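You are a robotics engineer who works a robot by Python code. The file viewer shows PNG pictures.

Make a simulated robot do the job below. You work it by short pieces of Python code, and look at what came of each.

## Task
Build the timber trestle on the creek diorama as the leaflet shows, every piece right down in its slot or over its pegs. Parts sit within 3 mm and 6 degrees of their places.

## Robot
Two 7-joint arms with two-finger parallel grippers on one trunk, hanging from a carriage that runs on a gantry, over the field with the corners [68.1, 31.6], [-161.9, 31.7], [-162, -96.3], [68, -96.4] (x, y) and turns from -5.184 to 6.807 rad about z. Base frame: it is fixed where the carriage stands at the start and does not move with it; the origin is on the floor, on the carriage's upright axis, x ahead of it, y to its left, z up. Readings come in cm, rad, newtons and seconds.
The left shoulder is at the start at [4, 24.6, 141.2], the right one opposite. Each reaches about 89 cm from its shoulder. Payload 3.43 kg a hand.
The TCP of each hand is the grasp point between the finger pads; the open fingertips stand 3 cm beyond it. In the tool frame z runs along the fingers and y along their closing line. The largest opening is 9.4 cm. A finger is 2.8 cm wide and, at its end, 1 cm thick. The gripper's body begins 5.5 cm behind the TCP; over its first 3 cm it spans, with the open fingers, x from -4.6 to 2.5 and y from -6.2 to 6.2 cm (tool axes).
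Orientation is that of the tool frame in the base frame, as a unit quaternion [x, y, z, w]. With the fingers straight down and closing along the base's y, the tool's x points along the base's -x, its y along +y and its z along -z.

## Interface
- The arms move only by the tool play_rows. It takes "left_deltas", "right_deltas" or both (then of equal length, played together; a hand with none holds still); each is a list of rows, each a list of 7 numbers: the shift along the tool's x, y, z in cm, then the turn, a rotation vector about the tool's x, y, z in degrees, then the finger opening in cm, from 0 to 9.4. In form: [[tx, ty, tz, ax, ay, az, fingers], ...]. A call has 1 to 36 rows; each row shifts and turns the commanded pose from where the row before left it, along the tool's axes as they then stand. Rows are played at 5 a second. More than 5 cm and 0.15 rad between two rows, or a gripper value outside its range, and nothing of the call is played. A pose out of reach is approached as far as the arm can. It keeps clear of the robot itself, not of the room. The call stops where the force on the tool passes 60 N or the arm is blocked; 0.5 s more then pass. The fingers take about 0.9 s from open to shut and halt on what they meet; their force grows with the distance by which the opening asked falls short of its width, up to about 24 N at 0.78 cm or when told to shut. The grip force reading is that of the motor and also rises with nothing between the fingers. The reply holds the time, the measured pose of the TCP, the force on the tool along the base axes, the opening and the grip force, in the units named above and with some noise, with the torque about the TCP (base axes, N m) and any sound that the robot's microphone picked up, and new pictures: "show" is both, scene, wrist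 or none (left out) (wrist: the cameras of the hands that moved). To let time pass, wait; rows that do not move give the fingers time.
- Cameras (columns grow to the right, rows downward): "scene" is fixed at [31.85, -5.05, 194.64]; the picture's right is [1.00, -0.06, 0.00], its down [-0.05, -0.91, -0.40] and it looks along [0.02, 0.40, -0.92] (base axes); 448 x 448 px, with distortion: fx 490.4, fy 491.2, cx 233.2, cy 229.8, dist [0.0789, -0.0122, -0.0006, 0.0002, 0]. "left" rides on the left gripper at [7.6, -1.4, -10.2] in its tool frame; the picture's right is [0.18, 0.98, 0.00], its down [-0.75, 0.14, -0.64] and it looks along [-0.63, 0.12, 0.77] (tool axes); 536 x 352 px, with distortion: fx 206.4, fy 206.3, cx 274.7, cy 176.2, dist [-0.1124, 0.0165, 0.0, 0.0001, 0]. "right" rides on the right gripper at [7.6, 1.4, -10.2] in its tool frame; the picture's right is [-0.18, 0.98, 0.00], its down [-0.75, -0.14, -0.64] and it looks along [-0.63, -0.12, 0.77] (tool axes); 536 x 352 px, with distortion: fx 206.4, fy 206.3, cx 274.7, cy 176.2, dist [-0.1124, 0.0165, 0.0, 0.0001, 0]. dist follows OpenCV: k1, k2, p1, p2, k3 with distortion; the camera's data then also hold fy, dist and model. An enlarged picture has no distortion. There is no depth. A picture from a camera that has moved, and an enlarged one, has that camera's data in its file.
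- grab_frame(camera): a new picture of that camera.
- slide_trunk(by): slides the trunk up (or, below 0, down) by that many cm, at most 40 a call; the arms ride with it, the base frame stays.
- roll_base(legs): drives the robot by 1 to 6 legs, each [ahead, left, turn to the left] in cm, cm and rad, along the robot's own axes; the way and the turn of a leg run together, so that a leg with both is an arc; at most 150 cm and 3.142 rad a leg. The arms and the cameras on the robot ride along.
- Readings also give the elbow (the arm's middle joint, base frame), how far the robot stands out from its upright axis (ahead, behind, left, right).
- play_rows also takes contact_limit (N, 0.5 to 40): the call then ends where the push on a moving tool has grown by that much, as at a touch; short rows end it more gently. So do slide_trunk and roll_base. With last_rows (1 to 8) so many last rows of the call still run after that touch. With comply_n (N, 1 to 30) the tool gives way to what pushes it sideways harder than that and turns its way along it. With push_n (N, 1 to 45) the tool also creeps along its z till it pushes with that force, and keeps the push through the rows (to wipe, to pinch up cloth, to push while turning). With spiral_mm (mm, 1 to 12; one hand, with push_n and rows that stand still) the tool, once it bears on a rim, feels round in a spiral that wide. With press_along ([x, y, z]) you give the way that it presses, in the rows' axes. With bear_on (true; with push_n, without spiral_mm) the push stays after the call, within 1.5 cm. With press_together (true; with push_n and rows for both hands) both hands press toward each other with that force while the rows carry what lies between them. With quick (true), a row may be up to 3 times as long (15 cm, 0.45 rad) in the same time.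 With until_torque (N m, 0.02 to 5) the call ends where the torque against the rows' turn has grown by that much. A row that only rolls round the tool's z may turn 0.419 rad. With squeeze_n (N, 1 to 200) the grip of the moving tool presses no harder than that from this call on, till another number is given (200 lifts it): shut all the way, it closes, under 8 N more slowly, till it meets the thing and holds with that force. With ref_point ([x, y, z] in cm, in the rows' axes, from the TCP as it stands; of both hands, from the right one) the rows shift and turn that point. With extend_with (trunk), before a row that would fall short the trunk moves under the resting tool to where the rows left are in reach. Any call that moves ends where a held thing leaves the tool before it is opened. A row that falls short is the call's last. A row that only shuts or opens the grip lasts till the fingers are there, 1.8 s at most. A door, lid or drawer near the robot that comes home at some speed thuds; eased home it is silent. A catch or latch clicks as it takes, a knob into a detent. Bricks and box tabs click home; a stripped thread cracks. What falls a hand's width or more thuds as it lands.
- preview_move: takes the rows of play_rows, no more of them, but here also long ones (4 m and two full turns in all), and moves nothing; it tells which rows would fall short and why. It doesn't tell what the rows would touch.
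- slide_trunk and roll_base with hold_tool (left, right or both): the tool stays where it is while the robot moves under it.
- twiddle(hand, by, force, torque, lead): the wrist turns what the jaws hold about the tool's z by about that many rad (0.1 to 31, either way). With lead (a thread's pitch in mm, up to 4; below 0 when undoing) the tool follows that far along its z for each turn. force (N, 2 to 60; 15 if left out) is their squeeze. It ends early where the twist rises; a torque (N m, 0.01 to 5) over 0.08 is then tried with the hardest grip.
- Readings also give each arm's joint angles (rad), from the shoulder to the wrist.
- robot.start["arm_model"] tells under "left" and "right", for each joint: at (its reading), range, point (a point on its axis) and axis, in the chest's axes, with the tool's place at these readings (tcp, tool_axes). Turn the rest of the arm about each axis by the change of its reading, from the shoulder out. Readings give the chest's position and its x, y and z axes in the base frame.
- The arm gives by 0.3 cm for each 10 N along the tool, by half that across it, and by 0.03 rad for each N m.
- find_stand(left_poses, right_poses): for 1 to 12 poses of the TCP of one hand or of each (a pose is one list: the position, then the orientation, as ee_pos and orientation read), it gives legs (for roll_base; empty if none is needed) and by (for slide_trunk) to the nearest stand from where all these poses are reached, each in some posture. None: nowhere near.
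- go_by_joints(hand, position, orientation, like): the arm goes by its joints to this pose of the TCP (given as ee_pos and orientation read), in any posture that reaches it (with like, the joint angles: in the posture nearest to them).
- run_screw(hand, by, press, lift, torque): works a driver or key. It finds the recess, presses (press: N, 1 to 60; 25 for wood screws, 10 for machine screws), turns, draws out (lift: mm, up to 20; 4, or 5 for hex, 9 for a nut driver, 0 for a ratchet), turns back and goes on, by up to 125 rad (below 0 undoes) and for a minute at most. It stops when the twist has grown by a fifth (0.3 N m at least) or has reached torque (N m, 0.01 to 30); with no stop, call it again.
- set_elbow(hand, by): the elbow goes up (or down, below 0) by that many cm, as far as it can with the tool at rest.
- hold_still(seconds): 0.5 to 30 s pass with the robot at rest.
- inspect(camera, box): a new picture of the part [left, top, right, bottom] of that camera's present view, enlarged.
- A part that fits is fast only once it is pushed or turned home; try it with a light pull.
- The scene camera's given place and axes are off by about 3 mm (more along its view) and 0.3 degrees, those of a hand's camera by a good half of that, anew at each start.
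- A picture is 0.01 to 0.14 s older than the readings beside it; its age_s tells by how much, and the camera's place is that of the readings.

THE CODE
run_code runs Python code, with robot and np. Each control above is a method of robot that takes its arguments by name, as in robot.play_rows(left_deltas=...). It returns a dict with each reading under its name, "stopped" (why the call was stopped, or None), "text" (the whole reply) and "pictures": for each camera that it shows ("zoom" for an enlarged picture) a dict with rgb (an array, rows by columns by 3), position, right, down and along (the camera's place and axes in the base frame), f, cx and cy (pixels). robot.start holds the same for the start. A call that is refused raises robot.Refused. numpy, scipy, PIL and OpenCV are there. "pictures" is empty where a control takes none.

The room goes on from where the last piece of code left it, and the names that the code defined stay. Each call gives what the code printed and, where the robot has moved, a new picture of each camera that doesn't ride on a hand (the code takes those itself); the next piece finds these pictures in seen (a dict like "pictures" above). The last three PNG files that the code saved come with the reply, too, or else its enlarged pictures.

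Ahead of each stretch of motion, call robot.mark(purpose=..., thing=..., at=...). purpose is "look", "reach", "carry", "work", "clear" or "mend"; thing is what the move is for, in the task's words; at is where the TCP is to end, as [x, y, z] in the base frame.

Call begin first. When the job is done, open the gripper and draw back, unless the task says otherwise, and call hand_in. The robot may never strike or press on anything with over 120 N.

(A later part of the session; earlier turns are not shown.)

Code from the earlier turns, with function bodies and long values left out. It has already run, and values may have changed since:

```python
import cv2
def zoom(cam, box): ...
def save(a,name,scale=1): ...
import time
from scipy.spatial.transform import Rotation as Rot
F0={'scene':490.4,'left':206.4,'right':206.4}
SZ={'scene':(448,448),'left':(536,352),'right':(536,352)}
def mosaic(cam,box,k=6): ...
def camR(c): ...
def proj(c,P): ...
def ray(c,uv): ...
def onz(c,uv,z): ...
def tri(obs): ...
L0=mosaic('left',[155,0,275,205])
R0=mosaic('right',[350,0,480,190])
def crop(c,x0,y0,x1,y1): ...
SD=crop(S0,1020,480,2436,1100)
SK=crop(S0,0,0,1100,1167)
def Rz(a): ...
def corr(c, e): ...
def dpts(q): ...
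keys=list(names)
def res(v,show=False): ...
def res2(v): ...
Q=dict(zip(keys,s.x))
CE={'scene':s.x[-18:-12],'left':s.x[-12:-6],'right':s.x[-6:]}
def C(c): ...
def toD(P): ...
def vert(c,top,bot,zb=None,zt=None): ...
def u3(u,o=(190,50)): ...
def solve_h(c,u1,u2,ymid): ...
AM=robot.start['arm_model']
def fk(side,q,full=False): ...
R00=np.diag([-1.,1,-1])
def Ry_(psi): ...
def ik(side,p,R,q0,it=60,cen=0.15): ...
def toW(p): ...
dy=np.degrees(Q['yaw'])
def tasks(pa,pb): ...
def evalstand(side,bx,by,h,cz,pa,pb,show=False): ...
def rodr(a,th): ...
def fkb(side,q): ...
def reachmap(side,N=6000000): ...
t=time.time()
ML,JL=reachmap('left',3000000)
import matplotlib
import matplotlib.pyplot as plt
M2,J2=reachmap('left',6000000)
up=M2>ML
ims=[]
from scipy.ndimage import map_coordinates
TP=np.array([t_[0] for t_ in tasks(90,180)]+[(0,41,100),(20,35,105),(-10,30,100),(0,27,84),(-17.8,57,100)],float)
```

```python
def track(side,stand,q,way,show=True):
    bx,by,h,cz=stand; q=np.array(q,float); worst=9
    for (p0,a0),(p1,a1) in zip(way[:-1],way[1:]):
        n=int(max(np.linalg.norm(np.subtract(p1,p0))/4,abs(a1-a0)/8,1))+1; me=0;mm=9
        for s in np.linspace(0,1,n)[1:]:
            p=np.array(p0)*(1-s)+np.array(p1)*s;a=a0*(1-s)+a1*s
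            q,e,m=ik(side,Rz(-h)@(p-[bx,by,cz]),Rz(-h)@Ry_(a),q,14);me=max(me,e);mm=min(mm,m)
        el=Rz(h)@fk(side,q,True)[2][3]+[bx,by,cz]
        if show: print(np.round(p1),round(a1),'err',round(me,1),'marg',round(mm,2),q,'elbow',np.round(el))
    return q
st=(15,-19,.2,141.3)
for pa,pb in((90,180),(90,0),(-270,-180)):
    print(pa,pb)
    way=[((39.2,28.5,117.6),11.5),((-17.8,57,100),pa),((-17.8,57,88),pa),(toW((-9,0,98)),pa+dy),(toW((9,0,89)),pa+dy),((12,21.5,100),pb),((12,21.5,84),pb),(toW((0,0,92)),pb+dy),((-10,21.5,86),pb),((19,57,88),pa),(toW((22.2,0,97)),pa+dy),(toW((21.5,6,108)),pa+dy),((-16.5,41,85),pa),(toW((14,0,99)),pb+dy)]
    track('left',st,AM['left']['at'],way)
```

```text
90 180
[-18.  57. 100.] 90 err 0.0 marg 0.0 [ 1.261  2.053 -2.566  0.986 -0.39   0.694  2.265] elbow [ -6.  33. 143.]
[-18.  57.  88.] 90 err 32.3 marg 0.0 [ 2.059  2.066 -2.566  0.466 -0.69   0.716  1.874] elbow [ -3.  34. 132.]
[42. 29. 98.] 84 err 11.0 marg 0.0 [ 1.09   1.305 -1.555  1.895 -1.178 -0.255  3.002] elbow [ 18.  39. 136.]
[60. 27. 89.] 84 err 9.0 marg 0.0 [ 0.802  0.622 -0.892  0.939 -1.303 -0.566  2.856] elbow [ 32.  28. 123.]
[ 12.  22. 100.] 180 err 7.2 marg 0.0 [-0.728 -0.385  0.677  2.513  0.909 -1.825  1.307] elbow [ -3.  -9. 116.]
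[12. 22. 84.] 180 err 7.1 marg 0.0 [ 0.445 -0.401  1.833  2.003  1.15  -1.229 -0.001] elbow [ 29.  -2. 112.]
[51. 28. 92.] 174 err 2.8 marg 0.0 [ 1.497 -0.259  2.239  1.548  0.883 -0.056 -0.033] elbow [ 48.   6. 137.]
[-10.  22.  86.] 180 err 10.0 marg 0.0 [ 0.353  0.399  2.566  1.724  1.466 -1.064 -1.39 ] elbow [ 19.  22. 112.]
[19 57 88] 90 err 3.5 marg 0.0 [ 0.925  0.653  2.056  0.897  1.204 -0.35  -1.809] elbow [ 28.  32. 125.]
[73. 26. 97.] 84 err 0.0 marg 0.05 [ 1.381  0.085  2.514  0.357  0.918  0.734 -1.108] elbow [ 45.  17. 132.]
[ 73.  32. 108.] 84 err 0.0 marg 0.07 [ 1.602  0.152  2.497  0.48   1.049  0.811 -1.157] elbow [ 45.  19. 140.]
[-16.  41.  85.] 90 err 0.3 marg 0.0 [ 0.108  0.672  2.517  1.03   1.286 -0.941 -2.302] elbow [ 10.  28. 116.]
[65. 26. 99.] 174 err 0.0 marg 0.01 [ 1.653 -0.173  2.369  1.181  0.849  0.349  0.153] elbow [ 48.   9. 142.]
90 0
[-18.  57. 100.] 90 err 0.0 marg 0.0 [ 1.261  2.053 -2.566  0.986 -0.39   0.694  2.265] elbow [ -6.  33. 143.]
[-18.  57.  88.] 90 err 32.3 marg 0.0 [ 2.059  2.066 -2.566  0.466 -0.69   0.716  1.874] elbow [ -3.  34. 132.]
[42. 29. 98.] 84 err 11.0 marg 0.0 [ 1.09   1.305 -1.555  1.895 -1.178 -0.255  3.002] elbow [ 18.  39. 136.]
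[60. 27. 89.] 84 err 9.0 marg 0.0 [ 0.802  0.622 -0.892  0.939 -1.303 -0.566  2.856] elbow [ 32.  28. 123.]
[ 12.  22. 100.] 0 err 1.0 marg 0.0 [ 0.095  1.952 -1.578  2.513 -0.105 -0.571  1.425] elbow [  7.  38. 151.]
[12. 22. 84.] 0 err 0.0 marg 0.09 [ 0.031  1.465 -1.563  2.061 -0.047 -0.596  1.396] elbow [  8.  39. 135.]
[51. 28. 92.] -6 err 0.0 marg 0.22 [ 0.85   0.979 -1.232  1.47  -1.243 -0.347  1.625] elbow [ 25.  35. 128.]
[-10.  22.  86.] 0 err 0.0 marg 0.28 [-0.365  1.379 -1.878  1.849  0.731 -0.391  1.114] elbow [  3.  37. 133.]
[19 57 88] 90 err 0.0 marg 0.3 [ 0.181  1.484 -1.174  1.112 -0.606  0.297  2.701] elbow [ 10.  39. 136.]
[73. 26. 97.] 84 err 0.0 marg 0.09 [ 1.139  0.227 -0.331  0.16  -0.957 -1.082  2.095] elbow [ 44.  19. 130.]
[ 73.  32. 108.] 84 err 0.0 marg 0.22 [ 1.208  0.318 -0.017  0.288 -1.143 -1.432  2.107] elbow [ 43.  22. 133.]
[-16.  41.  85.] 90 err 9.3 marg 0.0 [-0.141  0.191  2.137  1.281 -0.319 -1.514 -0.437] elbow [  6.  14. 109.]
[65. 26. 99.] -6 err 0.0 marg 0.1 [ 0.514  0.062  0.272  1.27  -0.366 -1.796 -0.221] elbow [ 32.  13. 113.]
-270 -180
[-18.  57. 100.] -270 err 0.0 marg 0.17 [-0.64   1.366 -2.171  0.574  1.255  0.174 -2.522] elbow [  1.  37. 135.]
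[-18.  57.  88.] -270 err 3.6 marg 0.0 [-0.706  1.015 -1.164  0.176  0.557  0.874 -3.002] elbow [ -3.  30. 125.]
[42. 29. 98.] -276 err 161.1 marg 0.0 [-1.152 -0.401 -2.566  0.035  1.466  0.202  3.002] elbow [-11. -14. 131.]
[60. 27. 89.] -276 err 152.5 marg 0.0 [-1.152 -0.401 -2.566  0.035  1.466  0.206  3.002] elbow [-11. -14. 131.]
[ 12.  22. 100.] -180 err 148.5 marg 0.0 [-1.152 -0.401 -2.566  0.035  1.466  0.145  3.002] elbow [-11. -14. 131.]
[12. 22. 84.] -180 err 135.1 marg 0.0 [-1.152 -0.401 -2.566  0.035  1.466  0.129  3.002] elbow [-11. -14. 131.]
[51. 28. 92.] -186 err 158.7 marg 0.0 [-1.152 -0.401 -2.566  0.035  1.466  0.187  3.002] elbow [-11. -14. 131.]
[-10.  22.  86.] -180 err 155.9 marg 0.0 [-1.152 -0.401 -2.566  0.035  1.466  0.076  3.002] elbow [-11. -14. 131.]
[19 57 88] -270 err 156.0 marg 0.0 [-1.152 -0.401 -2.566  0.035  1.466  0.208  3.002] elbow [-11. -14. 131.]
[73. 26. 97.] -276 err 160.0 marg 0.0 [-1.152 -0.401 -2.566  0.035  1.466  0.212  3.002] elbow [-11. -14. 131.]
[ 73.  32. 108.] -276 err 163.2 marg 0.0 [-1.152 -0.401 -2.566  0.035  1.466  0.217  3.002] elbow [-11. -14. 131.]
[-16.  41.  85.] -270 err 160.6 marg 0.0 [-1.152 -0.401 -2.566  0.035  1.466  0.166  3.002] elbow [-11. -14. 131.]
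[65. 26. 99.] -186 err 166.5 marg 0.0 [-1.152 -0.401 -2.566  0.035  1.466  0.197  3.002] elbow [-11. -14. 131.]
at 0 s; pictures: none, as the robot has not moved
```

```python
pa=-90
for st,pb in(((10,-13,0,138),0),((17,-15,0,138),0),((17,-15,0,138),-180)):
    print(st,pb)
    way=[((33.2+st[0],41.8+st[1],114.3),0),((-17.8,57,100),pa),((-17.8,57,88),pa),(toW((-9,0,98)),pa+dy),(toW((9,0,89)),pa+dy),((12,21.5,100),pb),((12,21.5,84),pb),(toW((0,0,92)),pb+dy),((-10,21.5,86),pb),((19,57,88),pa),(toW((-22.2,0,97)),pa+dy),(toW((22.2,0,97)),pa+dy),(toW((21.5,6,108)),pa+dy),((-16.5,41,85),pa),(toW((14,0,99)),pb+dy)]
    track('left',st,AM['left']['at'],way)
sc=C(zoom('scene',[0,0,448,448]));print(sc['f'],sc['cx'],sc['cy']);save(sc['rgb'],'a.png',2)
```

```text
(10, -13, 0, 138) 0
[-18.  57. 100.] -90 err 3.2 marg 0.0 [ 1.019  2.321 -2.566  1.349 -0.129  0.586 -0.701] elbow [ -6.  38. 147.]
[-18.  57.  88.] -90 err 1.7 marg 0.0 [ 1.675  2.431 -2.566  0.963 -0.702  0.403 -1.236] elbow [-10.  35. 133.]
[42. 29. 98.] -96 err 0.0 marg 0.06 [ 1.137  1.44  -1.567  2.072 -1.217 -0.249  0.476] elbow [ 21.  45. 135.]
[60. 27. 89.] -96 err 0.0 marg 0.26 [ 1.179  0.875 -1.668  1.264 -1.115 -0.118  0.263] elbow [ 36.  36. 129.]
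[ 12.  22. 100.] 0 err 17.6 marg 0.0 [ 0.548  2.073 -2.111  2.513 -0.083 -0.729  1.375] elbow [  5.  43. 149.]
[12. 22. 84.] 0 err 6.7 marg 0.0 [ 0.343  1.432 -2.025  2.231  0.153 -0.786  1.523] elbow [ 15.  45. 131.]
[51. 28. 92.] -6 err 0.0 marg 0.25 [ 0.968  1.146 -1.395  1.673 -1.212 -0.273  1.914] elbow [ 28.  41. 129.]
[-10.  22.  86.] 0 err 0.0 marg 0.17 [-0.472  1.199 -1.954  1.983  1.05  -0.567  1.019] elbow [  6.  42. 125.]
[19 57 88] -90 err 0.0 marg 0.47 [-0.163  1.757 -1.288  1.513 -0.118  0.241  0.024] elbow [ 15.  45. 141.]
[29. 30. 97.] -96 err 0.0 marg 0.17 [ 0.003  1.843 -0.884  2.343 -0.705 -0.332  0.377] elbow [ 16.  45. 145.]
[73. 26. 97.] -96 err 0.0 marg 0.0 [ 1.355  0.383 -1.688  0.378 -1.311  0.106 -0.09 ] elbow [ 46.  21. 131.]
[ 73.  32. 108.] -96 err 0.0 marg 0.04 [ 1.584  0.502 -1.892  0.486 -1.431  0.283 -0.109] elbow [ 45.  25. 137.]
[-16.  41.  85.] -90 err 0.6 marg 0.0 [-0.368  1.258 -2.234  1.443  1.019 -0.226 -0.003] elbow [  8.  43. 127.]
[65. 26. 99.] -6 err 0.0 marg 0.02 [ 1.266  0.824 -1.439  1.18  -1.405 -0.154  1.79 ] elbow [ 38.  34. 131.]
(17, -15, 0, 138) 0
[-18.  57. 100.] -90 err 3.0 marg 0.0 [ 1.327  2.398 -2.566  0.966 -0.515  0.727 -1.101] elbow [ -3.  34. 141.]
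[-18.  57.  88.] -90 err 20.3 marg 0.0 [ 1.919  2.328 -2.566  0.393 -0.718  0.767 -1.402] elbow [  1.  35. 128.]
[42. 29. 98.] -96 err 2.3 marg 0.0 [ 1.039  1.647 -1.583  2.219 -1.101 -0.285  0.393] elbow [ 21.  44. 138.]
[60. 27. 89.] -96 err 0.0 marg 0.35 [ 1.063  1.08  -1.578  1.529 -1.099 -0.213  0.289] elbow [ 37.  38. 129.]
[ 12.  22. 100.] 0 err 10.1 marg 0.0 [ 0.306  1.984 -2.385  2.513  0.527 -0.551  0.946] elbow [ 15.  42. 148.]
[12. 22. 84.] 0 err 0.3 marg 0.0 [ 0.108  1.424 -2.061  2.167  0.497 -0.69   1.312] elbow [ 20.  43. 130.]
[51. 28. 92.] -6 err 0.0 marg 0.25 [ 0.728  1.327 -1.235  1.871 -1.148 -0.315  1.902] elbow [ 29.  42. 130.]
[-10.  22.  86.] 0 err 0.0 marg 0.19 [-0.638  1.115 -1.918  1.776  1.116 -0.459  1.089] elbow [ 10.  39. 125.]
[19 57 88] -90 err 0.0 marg 0.43 [-0.263  1.74  -1.439  1.443  0.138  0.29   0.062] elbow [ 22.  44. 140.]
[29. 30. 97.] -96 err 0.0 marg 0.12 [-0.112  2.017 -1.134  2.395 -0.3   -0.346  0.185] elbow [ 24.  41. 150.]
[73. 26. 97.] -96 err 0.0 marg 0.0 [ 1.233  0.776 -1.42   1.048 -1.373 -0.162  0.126] elbow [ 46.  31. 130.]
[ 73.  32. 108.] -96 err 0.0 marg 0.01 [ 1.585  0.884 -1.718  1.098 -1.454  0.07   0.107] elbow [ 45.  34. 138.]
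[-16.  41.  85.] -90 err 10.0 marg 0.0 [-0.651  1.088 -2.103  1.107  1.113 -0.197  0.139] elbow [  9.  38. 125.]
[65. 26. 99.] -6 err 0.1 marg 0.0 [ 1.076  1.031 -1.232  1.494 -1.457 -0.239  1.866] elbow [ 39.  37. 129.]
(17, -15, 0, 138) -180
[-18.  57. 100.] -90 err 3.0 marg 0.0 [ 1.327  2.398 -2.566  0.966 -0.515  0.727 -1.101] elbow [ -3.  34. 141.]
[-18.  57.  88.] -90 err 20.3 marg 0.0 [ 1.919  2.328 -2.566  0.393 -0.718  0.767 -1.402] elbow [  1.  35. 128.]
[42. 29. 98.] -96 err 2.3 marg 0.0 [ 1.039  1.647 -1.583  2.219 -1.101 -0.285  0.393] elbow [ 21.  44. 138.]
[60. 27. 89.] -96 err 0.0 marg 0.35 [ 1.063  1.08  -1.578  1.529 -1.099 -0.213  0.289] elbow [ 37.  38. 129.]
[ 12.  22. 100.] -180 err 10.1 marg 0.0 [ 0.307  1.984 -2.386  2.513  0.526 -0.551 -2.196] elbow [ 15.  42. 148.]
[12. 22. 84.] -180 err 0.3 marg 0.0 [ 0.109  1.424 -2.062  2.167  0.498 -0.69  -1.829] elbow [ 20.  43. 130.]
[51. 28. 92.] -186 err 0.0 marg 0.25 [ 0.733  1.328 -1.24   1.872 -1.147 -0.314 -1.239] elbow [ 29.  42. 130.]
[-10.  22.  86.] -180 err 0.0 marg 0.19 [-0.63   1.114 -1.928  1.775  1.119 -0.461 -2.05 ] elbow [ 10.  39. 124.]
[19 57 88] -90 err 0.0 marg 0.44 [-0.195  1.739 -1.49   1.444  0.12   0.291  0.048] elbow [ 22.  44. 141.]
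[29. 30. 97.] -96 err 0.0 marg 0.12 [-0.07   2.009 -1.161  2.394 -0.321 -0.347  0.18 ] elbow [ 23.  42. 150.]
[73. 26. 97.] -96 err 0.0 marg 0.0 [ 1.234  0.776 -1.421  1.048 -1.372 -0.161  0.126] elbow [ 46.  31. 130.]
[ 73.  32. 108.] -96 err 0.0 marg 0.01 [ 1.586  0.884 -1.719  1.098 -1.453  0.07   0.107] elbow [ 45.  34. 138.]
[-16.  41.  85.] -90 err 10.0 marg 0.0 [-0.651  1.088 -2.103  1.107  1.113 -0.197  0.139] elbow [  9.  38. 125.]
[65. 26. 99.] -186 err 0.1 marg 0.0 [ 1.082  1.032 -1.241  1.495 -1.454 -0.235 -1.274] elbow [ 39.  37. 130.]
Traceback (most recent call last):
  File "code15", line 7, in <module>
    sc=C(zoom('scene',[0,0,448,448]));print(sc['f'],sc['cx'],sc['cy']);save(sc['rgb'],'a.png',2)
  File "code9", line 7, in C
    def C(c): return corr(c,CE[c['cam']])
                               ~^^^^^^^
KeyError: 'cam'
at 0 s; pictures: 063_zoom.png
```

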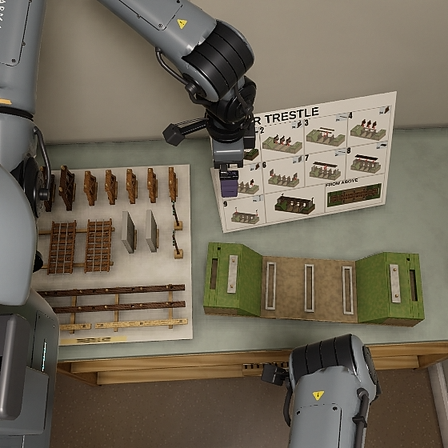

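```python
_zoom=zoom
def zoom(cam,box):
    d=robot.inspect(camera=cam, box=[int(round(b)) for b in box])['pictures']['zoom']; d['cam']=cam; return d
def stand_from_sh(sx,sy,h,cz): 
    o=Rz(h)@[4,24.6,0]; return (sx-o[0],sy-o[1],h,cz)
pa=-90;pb=0
st=stand_from_sh(12,10,.6,141.3);print(st)
p0=Rz(st[2])@[33.2,41.8,117.6]+[st[0],st[1],0]
q=track('left',st,AM['left']['at'],[(p0,34),((-17.8,57,100),pa),((-17.8,57,88),pa),((-17.8,57,98),pa),(toW((-9,0,98)),pa+dy),(toW((-9,0,89)),pa+dy),((-12.6,57,98),pa),(toW((9,0,99)),pa+dy),(toW((9,0,89)),pa+dy)])
for st in(stand_from_sh(22,2,.6,141.3),stand_from_sh(22,2,.8,141.3)):
  print(st)
  track('left',st,q,[(toW((9,0,99)),pa+dy),((12,21.5,96),pb),((12,21.5,84),pb),(toW((0,0,92)),pb+dy),((-10,21.5,86),pb),((-1.7,57,88),pa),(toW((-9,0,104)),pa+dy),((19,57,88),pa),(toW((-22.2,0,97)),pa+dy),(toW((22.2,0,97)),pa+dy),(toW((21.5,6,106)),pa+dy),((-16.5,41,85),pa),(toW((14,0,99)),pb+dy)])
sc=C(zoom('scene',[0,0,448,448]));print(sc['f'],sc['cx'],sc['cy'])
print('leaflet foot',onz(sc,(224,232),80.2),onz(sc,(385,205),80.2),'table back',onz(sc,(420,129),80.2),onz(sc,(100,143),80.2),'front',onz(sc,(250,345),80.2))
Lw=C(zoom('left',[180,0,536,234]));save(Lw['rgb'],'a.png',2)
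print(robot.start['right_ee_pos'],R0['position'])
```

```text
(np.float64(22.58886238587916), np.float64(-12.561826020358229), 0.6, 141.3)
[-18.  57. 100.] -90 err 0.0 marg 0.25 [ 0.036  1.848 -1.518  1.276 -0.104  0.571 -0.642] elbow [ -7.  38. 148.]
[-18.  57.  88.] -90 err 0.0 marg 0.82 [ 0.011  1.497 -1.491  0.929 -0.108  0.565 -0.664] elbow [ -7.  38. 136.]
[-18.  57.  98.] -90 err 0.0 marg 0.77 [-0.014  1.796 -1.491  1.234 -0.076  0.562 -0.622] elbow [ -7.  38. 146.]
[42. 29. 98.] -96 err 0.0 marg 0.01 [ 1.076  0.838 -1.471  1.887 -1.406 -0.394  0.288] elbow [ 17.  42. 130.]
[42. 29. 89.] -96 err 0.0 marg 0.2 [ 1.014  0.769 -1.639  1.684 -1.139 -0.439  0.12 ] elbow [ 18.  40. 127.]
[-13.  57.  98.] -90 err 0.0 marg 0.36 [ 0.617  1.815 -1.71   1.325 -0.53   0.413 -0.869] elbow [-10.  36. 145.]
[60. 27. 99.] -96 err 0.0 marg 0.11 [ 1.416  0.32  -1.834  1.288 -1.231 -0.056  0.267] elbow [ 34.  35. 135.]
[60. 27. 89.] -96 err 0.0 marg 0.33 [ 1.256  0.213 -1.922  1.03  -1.059 -0.06   0.146] elbow [ 36.  32. 130.]
(np.float64(32.58886238587916), np.float64(-20.56182602035823), 0.6, 141.3)
[12. 22. 96.] 0 err 0.0 marg 0.18 [ 0.781  1.951 -2.025  2.3   -0.385 -0.416  0.959] elbow [ -3.  24. 147.]
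[12. 22. 84.] 0 err 0.0 marg 0.32 [ 0.571  1.533 -2.062  1.963 -0.088 -0.423  1.024] elbow [  4.  30. 137.]
[51. 28. 92.] -6 err 0.0 marg 0.27 [ 1.036  0.887 -1.543  1.645 -1.192 -0.356  1.544] elbow [ 25.  34. 129.]
[-10.  22.  86.] 0 err 0.0 marg 0.33 [-0.101  1.544 -1.977  1.624  0.508 -0.073  0.942] elbow [  2.  29. 138.]
[-2. 57. 88.] -90 err 0.0 marg 0.31 [ 0.467  1.19  -1.658  0.34  -0.559  0.782 -0.98 ] elbow [ 10.  31. 127.]
[ 42.  29. 104.] -96 err 1.0 marg 0.0 [ 0.924  1.225 -1.168  2.076 -1.466 -0.283  0.084] elbow [ 14.  34. 134.]
[19 57 88] -90 err 0.0 marg 0.1 [ 0.776  1.192 -1.461  0.75  -0.915  0.249 -0.973] elbow [ 14.  33. 131.]
[29. 30. 97.] -96 err 0.0 marg 0.4 [ 0.639  1.563 -1.299  2.113 -0.987 -0.327 -0.261] elbow [  5.  31. 139.]
[73. 26. 97.] -96 err 0.0 marg 0.14 [ 1.357  0.227 -1.805  0.882 -1.222  0.014 -0.029] elbow [ 46.  24. 133.]
[ 73.  32. 106.] -96 err 0.0 marg 0.16 [ 1.542  0.284 -1.881  0.875 -1.307  0.18  -0.092] elbow [ 46.  26. 139.]
[-16.  41.  85.] -90 err 0.0 marg 0.2 [-0.038  1.325 -2.094  0.748  0.612  0.451 -0.16 ] elbow [  2.  27. 131.]
[65. 26. 99.] -6 err 0.0 marg 0.13 [ 1.331  0.541 -1.678  1.346 -1.299 -0.149  1.656] elbow [ 38.  31. 134.]
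(np.float64(36.8601329987396), np.float64(-18.008409413538363), 0.8, 141.3)
[12. 22. 96.] 0 err 0.0 marg 0.19 [ 0.889  1.879 -1.969  2.295 -0.562 -0.437  0.897] elbow [ -6.  20. 145.]
[12. 22. 84.] 0 err 0.0 marg 0.32 [ 0.654  1.5   -2.014  1.96  -0.234 -0.436  0.902] elbow [ -1.  27. 136.]
[51. 28. 92.] -6 err 0.0 marg 0.25 [ 1.098  0.713 -1.626  1.64  -1.217 -0.377  1.529] elbow [ 25.  33. 129.]
[-10.  22.  86.] 0 err 0.0 marg 0.3 [ 0.119  1.628 -1.948  1.642  0.257 -0.012  0.746] elbow [ -3.  25. 140.]
[-2. 57. 88.] -90 err 0.0 marg 0.27 [ 0.793  1.051 -2.009  0.3   -0.584  0.793 -1.01 ] elbow [ 11.  31. 127.]
[ 42.  29. 104.] -96 err 0.0 marg 0.05 [ 1.264  1.057 -1.558  2.083 -1.42  -0.255  0.095] elbow [ 15.  35. 135.]
[19 57 88] -90 err 0.0 marg 0.14 [ 1.036  1.033 -1.759  0.754 -0.909  0.255 -0.964] elbow [ 14.  33. 131.]
[29. 30. 97.] -96 err 0.0 marg 0.37 [ 0.979  1.403 -1.568  2.103 -1.099 -0.366 -0.3  ] elbow [  3.  30. 136.]
[73. 26. 97.] -96 err 0.0 marg 0.2 [ 1.391  0.025 -1.915  0.901 -1.186  0.068  0.01 ] elbow [ 47.  24. 134.]
[ 73.  32. 106.] -96 err 0.0 marg 0.2 [ 1.57   0.079 -1.952  0.898 -1.267  0.234 -0.056] elbow [ 46.  26. 140.]
[-16.  41.  85.] -90 err 0.0 marg 0.23 [ 0.314  1.405 -1.976  0.854  0.101  0.556 -0.682] elbow [ -1.  26. 133.]
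[65. 26. 99.] -6 err 0.0 marg 0.15 [ 1.384  0.341 -1.782  1.356 -1.267 -0.114  1.676] elbow [ 38.  31. 135.]
498.1 232.9 229.3
leaflet foot [31.743 43.879 80.2  ] [73.19  49.281 80.2  ] table back [86.702 71.785 80.2  ] [-0.712 71.768 80.2  ] front [36.468 15.639 80.2  ]
[46.26, 1.95, 112.13] [ 38.57   3.47 122.46]
at 0 s; pictures: a.png
```

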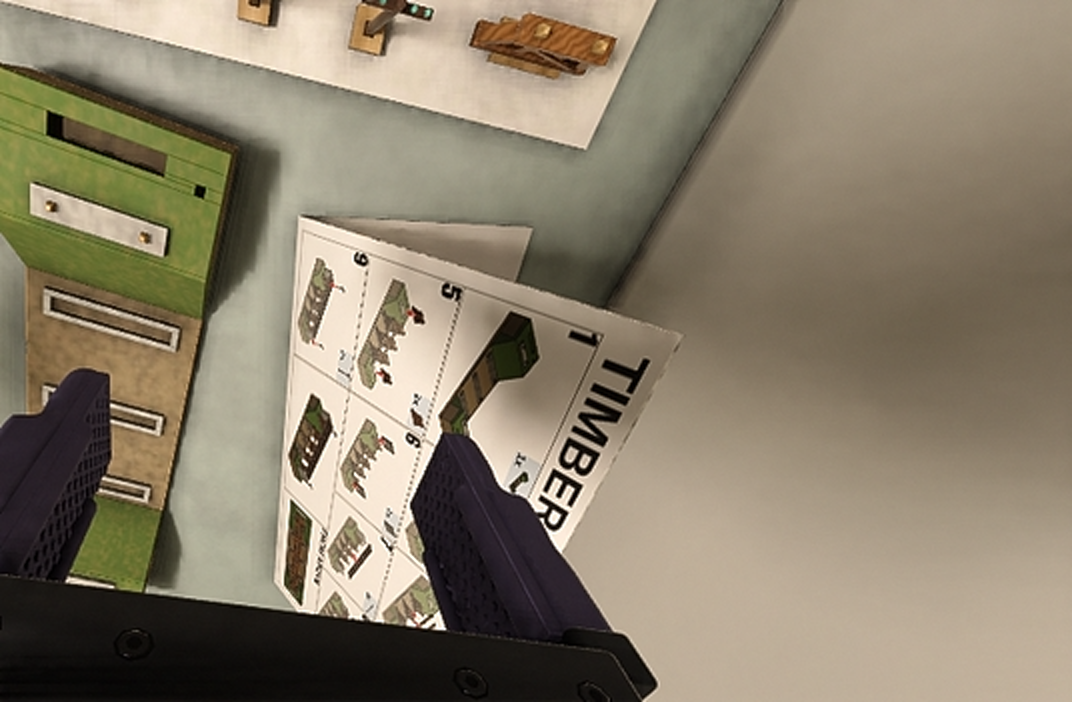

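```python
print('leaflet top',tri([(sc,(210,92)),(Lw,(341.5,167.5))]))
LOG=[]
ST=dict(robot.start)
def upd(r,quiet=False):
    global ST
    ST=dict(ST);ST.update({k:v for k,v in r.items() if k not in('pictures',)});LOG.append({k:v for k,v in r.items() if k!='pictures'})
    return r
def leg(cur,tgt):
    d=Rz(-cur[2])[:2,:2]@(np.array(tgt[:2])-cur[:2]);th=tgt[2]-cur[2]
    V=np.eye(2) if abs(th)<1e-4 else np.array([[np.sin(th),-(1-np.cos(th))],[1-np.cos(th),np.sin(th)]])/th
    v=np.linalg.solve(V,d);return [float(v[0]),float(v[1]),float(th)]
st=stand_from_sh(12,10,.5,141.3);lg=leg(np.zeros(3),st[:3]);print(st,lg)
robot.mark(purpose='reach',thing='first lower bent',at=[-17.8,56.9,89])
r=upd(robot.roll_base(legs=[lg]));print(r['text'])
```

```text
leaflet top (array([30.584, 68.428, 99.156]), [np.float64(2.8925752865800614), np.float64(2.892575286580083)])
(np.float64(20.283538002101903), np.float64(-13.506233176919984), 0.5, 141.3) [16.48263472929188, -18.29455838095768, 0.5]
time: 2.0
left_ee_pos: [29.13, 38.93, 117.59]
left_orientation: [-0.248, 0.969, 0.0, 0.0]
left_wrist_force: [0.1, -0.4, -0.5]
left_moment: [0.03, 0.0, 0.02]
left_grip_width: 9.38
left_grip_force: 0.0
left_joint angles: [-0.199, 2.033, 0.017, 2.271, -1.124, 0.22, 2.372]
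left_elbow: [2.73, 39.32, 155.3]
right_ee_pos: [59.6, 10.42, 112.16]
right_orientation: [-0.247, 0.969, 0.0, 0.0]
right_wrist_force: [-0.6, -0.6, -0.6]
right_moment: [0.0, 0.0, -0.01]
right_grip_width: 9.4
right_grip_force: 0.0
right_joint angles: [2.049, -0.066, -2.279, 1.642, -0.803, 0.428, -3.009]
right_elbow: [59.96, -14.25, 154.6]
trunk travel left (down, up): [-72.5, 5.6]
robot x, y, heading: [19.78, -13.7, 0.497]
stands out: [50.8, 9.4, 63.3, 31.2]
chest position: [20.14, -13.56, 141.16]
chest axes: [[0.8775, 0.4796, 0.0], [-0.4796, 0.8775, 0.0], [0.0, 0.0, 1.0]]
at 2 s; pictures: scene
```

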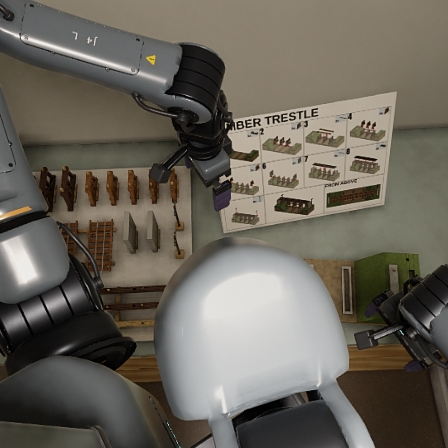

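```python
lib=r'''
from scipy.spatial import ConvexHull
from scipy.ndimage import map_coordinates, gaussian_filter
import itertools
def box(x0,x1,y0,y1,z0,z1): return np.array(list(itertools.product((x0,x1),(y0,y1),(z0,z1))),float)
BE=[(0,1),(2,3),(4,5),(6,7),(0,2),(1,3),(4,6),(5,7),(0,4),(1,5),(2,6),(3,7)]
def bedges(b): return [(b[i],b[j]) for i,j in BE]
def rect(x0,x1,y0,y1,z):
    p=np.array([(x0,y0,z),(x1,y0,z),(x1,y1,z),(x0,y1,z)],float); return [(p[i],p[(i+1)%4]) for i in range(4)]
def m_dio(P):
    E=[];S=[]
    for i in(-1,0,1):
        x=i*P['p']; E+=rect(x-P['sw'],x+P['sw'],-P['sl'],P['sl'],0)+rect(x-P['iw'],x+P['iw'],-P['il'],P['il'],0)
    for s in(-1,1):
        z=P['bz'];E+=rect(s*P['wi'],s*P['wo'],-P['wl'],P['wl'],z)
        E+=rect(s*P['pc']-P['pw'],s*P['pc']+P['pw'],-P['pl'],P['pl'],P['pz'])
        E+=rect(s*P['hx']-P['hw'],s*P['hx']+P['hw'],P['hy']-P['hw'],P['hy']+P['hw'],z)
        E+=rect(s*P['bi'],s*P['bo'],-P['bw'],P['bw'],z)[:3]
        S.append(np.vstack([box(s*P['bi'],s*P['bo'],-P['bw'],P['bw'],-1.7,z),box(s*11.2,s*12,-P['bw'],P['bw'],-1.7,-.7)]))
        S.append(box(s*P['pc']-P['pw'],s*P['pc']+P['pw'],-P['pl'],P['pl'],z,P['pz']))
    return E,S
def m_bent(P,k):
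    w,l,h,cl,H,ch,py,ph,cw=[P[k+n] for n in('w','l','h','cl','H','ch','py','ph','cw')]
    a=box(-w,w,-l,l,0,h);b=box(-cw,cw,-cl,cl,H-ch,H)
    S=[a,b,np.vstack([box(-w,w,-l+.2,l-.2,h+.12,h+.13),box(-w,w,-cl+.2,cl-.2,H-ch-.13,H-ch-.12)])]
    E=bedges(a)+bedges(b)
    for s in(-1,1):
        pw=P['pegw'];S.append(box(-pw,pw,s*py-pw,s*py+pw,H,H+ph))
        E+=bedges(box(-pw,pw,s*py-pw,s*py+pw,H,H+ph-.35))[:4]
    return E,S
def m_bar(P,k,n):
    l,w,h,hw=[P[k+m] for m in('l','w','h','hw')];a=box(-l,l,-w,w,0,h);E=bedges(a);S=[a]
    for i in range(-n,n+1): E+=rect(i*P['p']-hw,i*P['p']+hw,-hw,hw,h)
    if k=='S':
        pw=P['pegw']
        for x in(-17,-11,-3,3,11,17): S.append(box(x-pw,x+pw,-pw,pw,h,h+P['Sph']))
    return E,S
def m_wall(P):
    a=box(-P['Ww'],P['Ww'],-P['Wl'],P['Wl'],0,P['WH']);return bedges(a),[a]
MODELS={'dio':m_dio,'low':lambda P:m_bent(P,'L'),'up':lambda P:m_bent(P,'U'),'girt':lambda P:m_bar(P,'G',1),'str':lambda P:m_bar(P,'S',2),'wall':m_wall}
def pose(v): # x y z, tilt rx ry (deg, own axes), yaw (deg)
    return Rz(np.radians(v[5]))@Rot.from_rotvec(np.radians([v[3],v[4],0])).as_matrix(),np.array(v[:3],float)
MOUNT={}
def toolof(c):
    Rm,pm=MOUNT[c['cam']];R=camR(c)@Rm.T;return R,np.asarray(c['position'])-R@pm
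def vcam(c,P):
    d=corr(c,P['E'+c['cam']])
    k='V'+c.get('id','')
    if k in P:
        v=P[k];Rv=Rot.from_rotvec(np.radians(v[3:])).as_matrix();t=toolof(c)[1]
        d['position']=t+Rv@(d['position']-t)+v[:3]
        for a in('right','down','along'): d[a]=Rv@d[a]
    return d
def kind(b): return b.rstrip('0123456789').split('_')[0]
def geo(P,b):
    E,S=MODELS[kind(b)](P);R,t=pose(P[b]);return np.array(E)@R.T+t,[s@R.T+t for s in S]
def handsolids(c,P):
    if c['cam']=='scene' or 'grip' not in c: return []
    R,t=toolof(c);w=c['grip']/2;S=[box(-4.6,2.9,-6.6,6.6,-9,-5.2)]
    for s in(-1,1):
        S.append(np.vstack([box(-1.5,1.5,s*(w-.1),s*(w+1.2),2,3.15),box(-1.7,1.7,s*(w-.1),s*(w+2.6),-5.5,-2)]))
    return [s@R.T+t for s in S]
def hidden(O,X,solids,eps=.03):
    D=X-O;hid=np.zeros(len(X),bool)
    for s in solids:
        eq=ConvexHull(s).equations;n=eq[:,:3];d=eq[:,3]+eps
        num=-(n@O+d);den=D@n.T
        with np.errstate(divide='ignore',invalid='ignore'): t=num/den
        t0=np.where(den<0,t,-np.inf).max(1);t1=np.where(den>0,t,np.inf).min(1)
        hid|=(np.maximum(t0,0)<np.minimum(t1,1))
    return hid
def samples(c,P,b,others,step=7):
    cc=vcam(c,P);E,S=geo(P,b);sol=S+handsolids(c,P)
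    for o in others:
        if o!=b: sol=sol+geo(P,o)[1]
    q=(E-cc['position'])@camR(cc);ok=(q[...,2]>2).all(1);uv=proj(cc,E);L=np.linalg.norm(uv[:,1]-uv[:,0],axis=1)
    ei=[];ss=[]
    for i in np.where(ok&(L>9))[0]:
        n=int(min(max(1,(L[i]-6)/step),150));m=min(.5,4.5/L[i]);ei+=[i]*n;ss+=list(np.linspace(m,1-m,n) if n>1 else [.5])
    ei=np.array(ei,int);ss=np.array(ss)
    if len(ei)==0: return ei,ss,np.zeros((0,2)),np.zeros((0,2))
    X=E[ei,0]+(E[ei,1]-E[ei,0])*ss[:,None];p=proj(cc,X);T=(uv[ei,1]-uv[ei,0])/L[ei,None]
    H,W=c['rgb'].shape[:2];k=(p[:,0]>6)&(p[:,1]>6)&(p[:,0]<W-7)&(p[:,1]<H-7)
    k[k]&=~hidden(cc['position'],X[k],sol)
    if 'valid' not in c: c['valid']=cv2.erode((c['rgb'].max(2)>0).astype(np.uint8)|cv2.morphologyEx((c['rgb'].max(2)>0).astype(np.uint8),cv2.MORPH_CLOSE,np.ones((31,31),np.uint8)),np.ones((13,13),np.uint8))
    k[k]&=c['valid'][p[k,1].astype(int),p[k,0].astype(int)]>0
    return ei[k],ss[k],p[k],T[k]
def measure(c,p,T,w):
    if 'g' not in c: c['g']=gaussian_filter(c['rgb'].astype(np.float32),(.7,.7,0))
    N=np.stack([-T[:,1],T[:,0]],1);o=np.arange(-w-1.5,w+1.51,.5);tt=np.arange(-3,3.1,1.5)
    G=p[:,None,None]+o[None,:,None,None]*N[:,None,None]+tt[None,None,:,None]*T[:,None,None]
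    I=np.stack([map_coordinates(c['g'][...,j],[G[...,1],G[...,0]],order=1,mode='nearest') for j in range(3)],-1).mean(2)
    g=np.linalg.norm(I[:,2:]-I[:,:-2],axis=2);o=o[1:-1]
    pk=(g[:,1:-1]>=g[:,2:])&(g[:,1:-1]>g[:,:-2])
    sc=np.where(pk,np.minimum(g[:,1:-1],40)**.7*np.exp(-.5*(o[1:-1]/(.8*w))**2),0);j=sc.argmax(1)+1;i=np.arange(len(p))
    a,b_,c_=g[i,j-1],g[i,j],g[i,j+1];d=o[j]+.25*(a-c_)/np.minimum(a-2*b_+c_,-1e-6)
    ok=(sc.max(1)>0)&(b_>3.5)
    return p+np.clip(d,-w-1,w+1)[:,None]*N,N,np.where(ok,np.minimum(b_/14,1),0)
def fit(vb,P,free,ws=(10,6,3,2),others=(),extra=None,verbose=True):
    # vb: [(view,[bodies],[occluders])]; free: name -> prior sigma (0: fixed)
    P={k:(np.array(v,float) if np.ndim(v) else v) for k,v in P.items()};idx=[];x0=[];sg=[]
    for k,s in free.items():
        if np.ndim(P[k]):
            for i,si in enumerate(np.broadcast_to(s,np.shape(P[k]))):
                if si>0: idx.append((k,i));x0.append(P[k][i]);sg.append(si)
        else: idx.append((k,None));x0.append(P[k]);sg.append(s)
    x0=np.array(x0,float);sg=np.array(sg,float);x=x0.copy()
    def put(x):
        for (k,i),v in zip(idx,x):
            if i is None: P[k]=float(v)
            else: P[k][i]=v
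    for w in ws:
        M=[]
        for it in vb:
            c,bs=it[:2];oc=list(bs)+list(others)+(list(it[2]) if len(it)>2 else [])
            for b in bs:
                ei,ss,p,T=samples(c,P,b,oc)
                if len(ei):
                    m,N,wt=measure(c,p,T,w);k=wt>0;cnt=np.bincount(ei[k],minlength=ei.max()+1)
                    M.append((c,b,ei[k],ss[k],m[k],N[k],wt[k]/np.sqrt(1+cnt[ei[k]]/6)))
        def rr(x):
            put(x);G={};cs={};r=[]
            for c,b,ei,ss,m,N,wt in M:
                if b not in G: G[b]=geo(P,b)[0]
                if id(c) not in cs: cs[id(c)]=vcam(c,P)
                E=G[b];r.append(((proj(cs[id(c)],E[ei,0]+(E[ei,1]-E[ei,0])*ss[:,None])-m)*N).sum(1))
            return r
        W=np.concatenate([m[6] for m in M])
        def pr(x): 
            put(x); return np.r_[(x-x0)/sg,extra(P) if extra else []]
        r0=np.concatenate(rr(x));p0=pr(x);J=np.zeros((len(r0),len(x)));Jp=np.zeros((len(p0),len(x)))
        for j in range(len(x)):
            xx=x.copy();xx[j]+=1e-4;J[:,j]=(np.concatenate(rr(xx))-r0)/1e-4;Jp[:,j]=(pr(xx)-p0)/1e-4
        dx=np.zeros(len(x))
        for s_ in np.geomspace(max(w/2,.8),max(w/8,.7),8):
            r=r0+J@dx;ww=W**2/(1+(r/s_)**2)/.8**2
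            A=J.T@(J*ww[:,None])+Jp.T@Jp;dx=-np.linalg.solve(A,J.T@(ww*r0)+Jp.T@p0)
        x=x+dx;put(x)
    sd=np.sqrt(np.diag(np.linalg.inv(A)));R_=rr(x)
    if verbose:
        print('  '.join('%s/%s n%d med%.2f in%.0f%%'%(m[0].get('id',m[0]['cam']),m[1],len(r),np.median(np.abs(r)),100*np.mean(np.abs(r)<1)) for m,r in zip(M,R_) if len(r)))
        for k in free:
            s=[sd[j] for j,(kk,i) in enumerate(idx) if kk==k]
            if np.ndim(P[k]): print(' ',k,P[k],'+-',np.array(s))
        sc=['%s %.3f(%.3f)'%(k,P[k],sd[j]) for j,(k,i) in enumerate(idx) if i is None]
        if sc: print(' ',', '.join(sc))
    return P
def overlay(c,P,bs,others=(),scale=1,cropto=True,pad=40):
    im=cv2.resize(c['rgb'],None,fx=scale,fy=scale,interpolation=cv2.INTER_CUBIC) if scale!=1 else c['rgb'].copy();al=[]
    for n,b in enumerate(bs):
        p=samples(c,P,b,list(bs)+list(others),5)[2];p=(p+.5)*scale-.5;al.append(p)
        for u in p: cv2.circle(im,tuple(np.round(u*16).astype(int)),12,[(255,0,255),(0,255,255),(0,255,0),(255,255,0),(255,60,60)][n%5],-1,cv2.LINE_AA,4)
    al=np.vstack(al)
    if cropto and len(al):
        lo=np.maximum(al.min(0)-pad,0).astype(int);hi=(al.max(0)+pad).astype(int);im=im[lo[1]:hi[1],lo[0]:hi[0]]
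    return im
def rawuv(cam,c,X):
    q=(np.asarray(X)-c['position'])@camR(c);q=q[q[:,2]>1];x=q[:,:2]/q[:,2:];r2=np.minimum((x**2).sum(1,keepdims=True),3)
    k1,k2,cx,cy={'scene':(.0789,-.0122,233.2,229.8)}.get(cam,(-.1124,.0165,274.7,176.2))
    return x*(1+k1*r2+k2*r2**2)*F0[cam]+[cx,cy]
NV=[0];VIEWS={}
def look(cam,X=None,bx=None,k=6,pad=8,ymax=None):
    g=robot.grab_frame(camera=cam)['pictures'][cam];W,H=SZ[cam]
    if bx is None:
        u=rawuv(cam,g,X);lo=np.maximum(u.min(0)-pad,0);hi=np.minimum(u.max(0)+pad,[W,ymax or (H if cam=='scene' else 225)]);bx=[*lo,*hi]
    c=mosaic(cam,bx,k);NV[0]+=1;c['id']=cam[0]+str(NV[0]);c['raw']=g['rgb']
    if cam!='scene': c['grip']=ST[cam+'_grip_width'];c['ee']=np.array(ST[cam+'_ee_pos']);c['q']=np.array(ST[cam+'_orientation'])
    VIEWS[c['id']]=c
    return c
def ptsof(P,bs): return np.vstack([geo(P,b)[0].reshape(-1,3) for b in bs])
def tile(ims,h=None):
    h=h or max(i.shape[0] for i in ims);return np.hstack([cv2.resize(i,(max(1,int(i.shape[1]*h/i.shape[0])),h),interpolation=cv2.INTER_AREA if i.shape[0]>h else cv2.INTER_CUBIC) for i in ims])
'''
open('lib.py','w').write(lib);exec(lib)
for cam,c,pm in(('left',L0,[7.6,-1.4,-10.2]),('right',R0,[7.6,1.4,-10.2])):
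    MOUNT[cam]=(R00.T@camR(c),np.array(pm));c['grip']=9.4;c['id']=cam[0]+'0';print(MOUNT[cam][0].T,R00.T@(c['position']-robot.start[cam+'_ee_pos']))
SD['id']='s0';SK['id']='sk'
P={k:float(Q[k]) for k in keys[4:]};P.update(iw=.62,il=5.23,hx=21.5,hy=6.02,hw=.33,dio=np.array([Q['x'],Q['y'],Q['z'],0,0,dy]),Escene=CE['scene'],Eleft=CE['left'],Eright=CE['right'],
 Lw=.6,Lcw=.6,Ll=5.2,Lh=1.1,Lcl=4.0,LH=6.8,Lch=1.1,Lpy=3.,Lph=1.4,Uw=.6,Ucw=.6,Ul=4.,Uh=1.1,Ucl=2.7,UH=6.0,Uch=1.1,Upy=1.8,Uph=1.,pegw=.25,
 Gl=10.5,Gw=.6,Gh=.6,Ghw=.3,Sl=21.,Sw=.6,Sh=1.,Shw=.3,Sph=.6,Ww=.6,Wl=3.6,WH=8.5)
L1=look('left',bx=[0,0,536,230],k=3);R1=look('right',ptsof(P,['dio']))
for c in(L1,R1):
    R,t=toolof(c);print(t,c['ee'],Rot.from_matrix(R).as_quat(),c['q'])
save(L1['rgb'],'a.png',.7);save(overlay(R1,P,['dio']),'b.png')
```

```text
[[ 0.183  0.983  0.   ]
 [-0.754  0.141 -0.641]
 [-0.631  0.117  0.767]] [  7.83  -1.41 -10.24]
[[-0.183  0.983  0.001]
 [-0.753 -0.14  -0.644]
 [-0.633 -0.118  0.765]] [  7.69   1.52 -10.33]
[ 29.105  39.02  117.576] [ 29.13  38.93 117.59] [-0.248  0.969 -0.    -0.   ] [-0.248  0.969  0.     0.   ]
[ 59.497  10.385 112.226] [ 59.6   10.42 112.16] [-0.246  0.969  0.    -0.001] [-0.247  0.969  0.     0.   ]
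at 2 s; pictures: a.png, b.png
```

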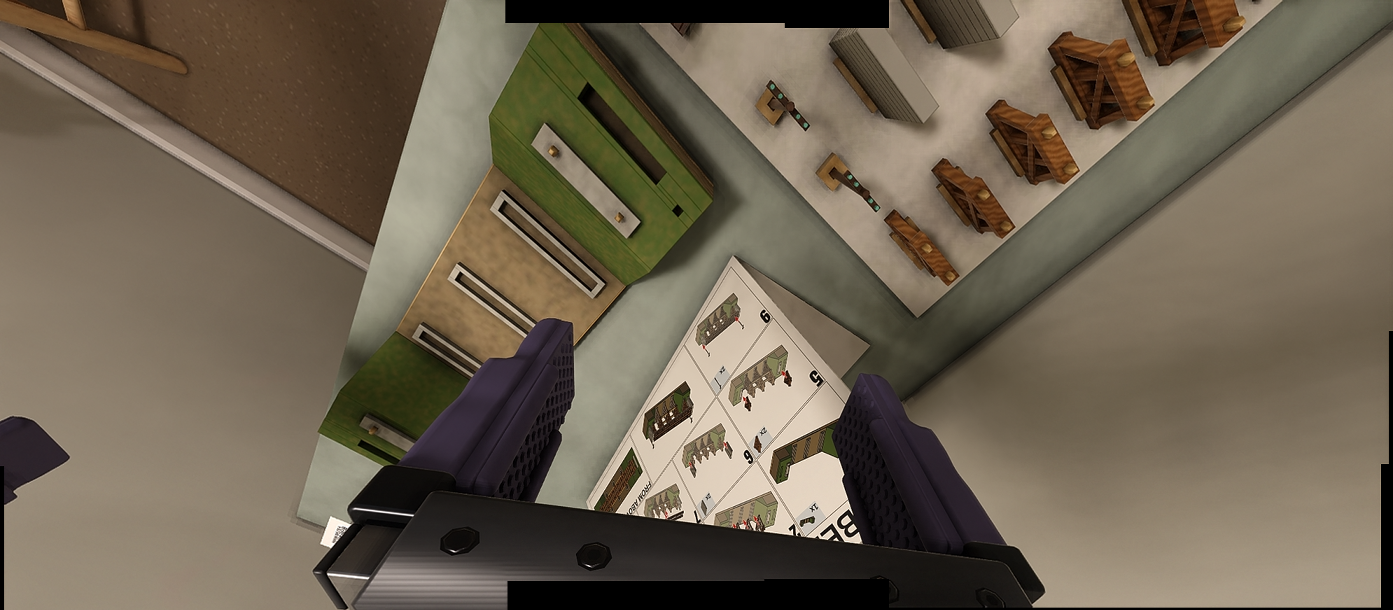

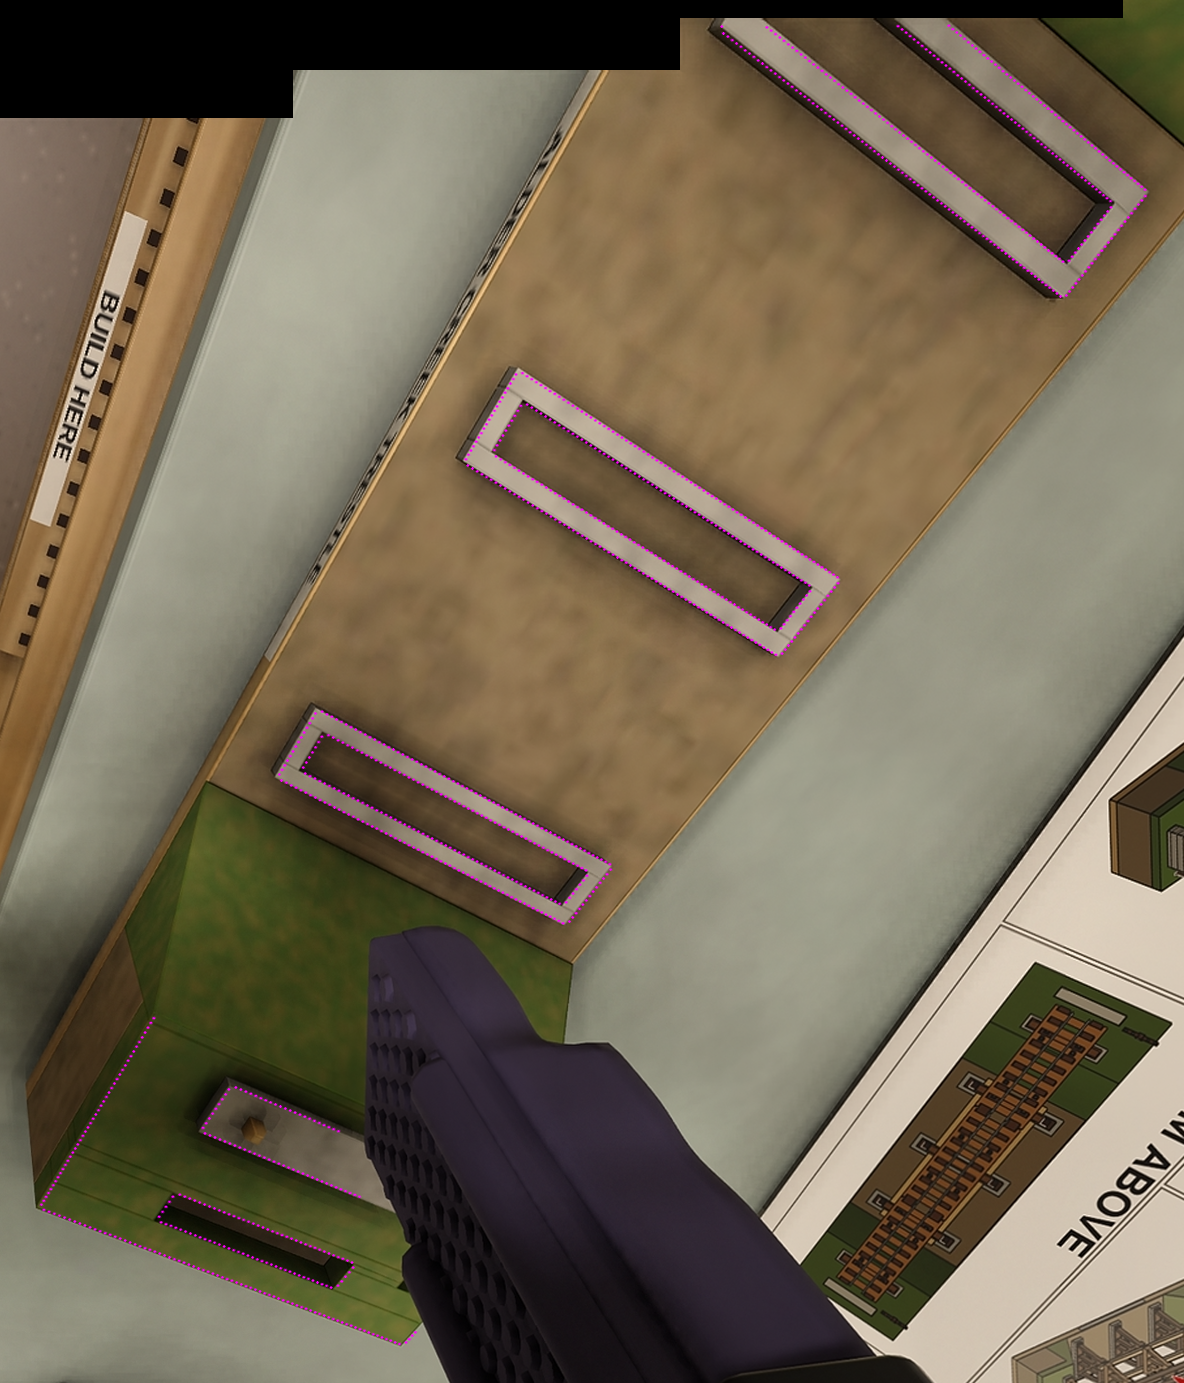

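```python
for i,x in enumerate((-17.83,-12.61,-7.38)): P[f'low{i}']=np.array([x,56.92,80.4,0,0,0])
for i,x in enumerate((-1.68,3.54,8.76,13.96,19.19)): P[f'up{i}']=np.array([x,56.84,80.4,0,0,0])
for i,x in enumerate((8.77,14.29)): P[f'wall{i}']=np.array([x,43.05,80.4,0,0,0])
L1=look('left',ptsof(P,['dio','up4','up1','wall0']))
for c in (L0,R0,L1,R1): P['V'+c['id']]=np.zeros(6)
dimsD={k:.1 for k in 'sw sl iw il bo bi bw bz wi wo wl pc pw pl pz hx hy hw'.split()};dimsD['p']=.01
VN=[.1,.1,.1,.03,.03,.03]
def camprior(P): return np.r_[P['Escene']/[.3,.3,.6,.3,.3,.3],P['Eleft']/.17,P['Eright']/.17]
fr={'dio':[1,1,1,0,0,1],'Escene':9,'Eleft':9,'Eright':9,**dimsD,**{'V'+c['id']:VN for c in(L0,R0,L1,R1)}}
P=fit([(c,['dio']) for c in(SD,L0,R0,L1,R1)],P,fr,extra=camprior,ws=(8,5,3,2))
save(overlay(L1,P,['up1','up2','up3','up4','wall0','wall1'],scale=1.3),'a.png')
```

```text
s0/dio n986 med0.15 in97%  l0/dio n764 med0.10 in100%  r0/dio n787 med0.16 in100%  l3/dio n845 med0.12 in98%  r2/dio n864 med0.11 in100%
  dio [51.169 28.044 82.056  0.     0.    -6.435] +- [0.109 0.112 0.134 0.107]
  Escene [-0.1   -0.182 -0.153 -0.265 -0.286 -0.39 ] +- [0.172 0.159 0.15  0.068 0.083 0.1  ]
  Eleft [-0.001  0.098  0.044 -0.058 -0.044 -0.017] +- [0.113 0.12  0.122 0.044 0.077 0.09 ]
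  Eright [-0.005 -0.109 -0.004  0.072 -0.008  0.059] +- [0.114 0.121 0.121 0.047 0.083 0.088]
  Vl0 [ 0.117  0.015 -0.031 -0.001  0.004  0.017] +- [0.073 0.073 0.069 0.028 0.027 0.024]
  Vr0 [-0.055 -0.011 -0.003  0.013  0.019 -0.054] +- [0.073 0.073 0.07  0.028 0.028 0.026]
  Vl3 [-0.068 -0.047  0.041  0.002 -0.005 -0.017] +- [0.073 0.073 0.069 0.028 0.027 0.024]
  Vr2 [ 0.016  0.025 -0.02  -0.002 -0.021  0.052] +- [0.073 0.073 0.069 0.029 0.028 0.026]
  sw 1.100(0.002), sl 5.797(0.007), iw 0.630(0.002), il 5.243(0.006), bo 24.013(0.024), bi 16.201(0.100), bw 7.501(0.009), bz 6.316(0.016), wi 21.570(0.021), wo 22.841(0.023), wl 3.646(0.006), pc 18.003(0.018), pw 0.903(0.004), pl 4.403(0.007), pz 6.927(0.018), hx 21.505(0.022), hy 6.007(0.011), hw 0.332(0.005), p 8.999(0.009)
at 2 s; pictures: a.png
```

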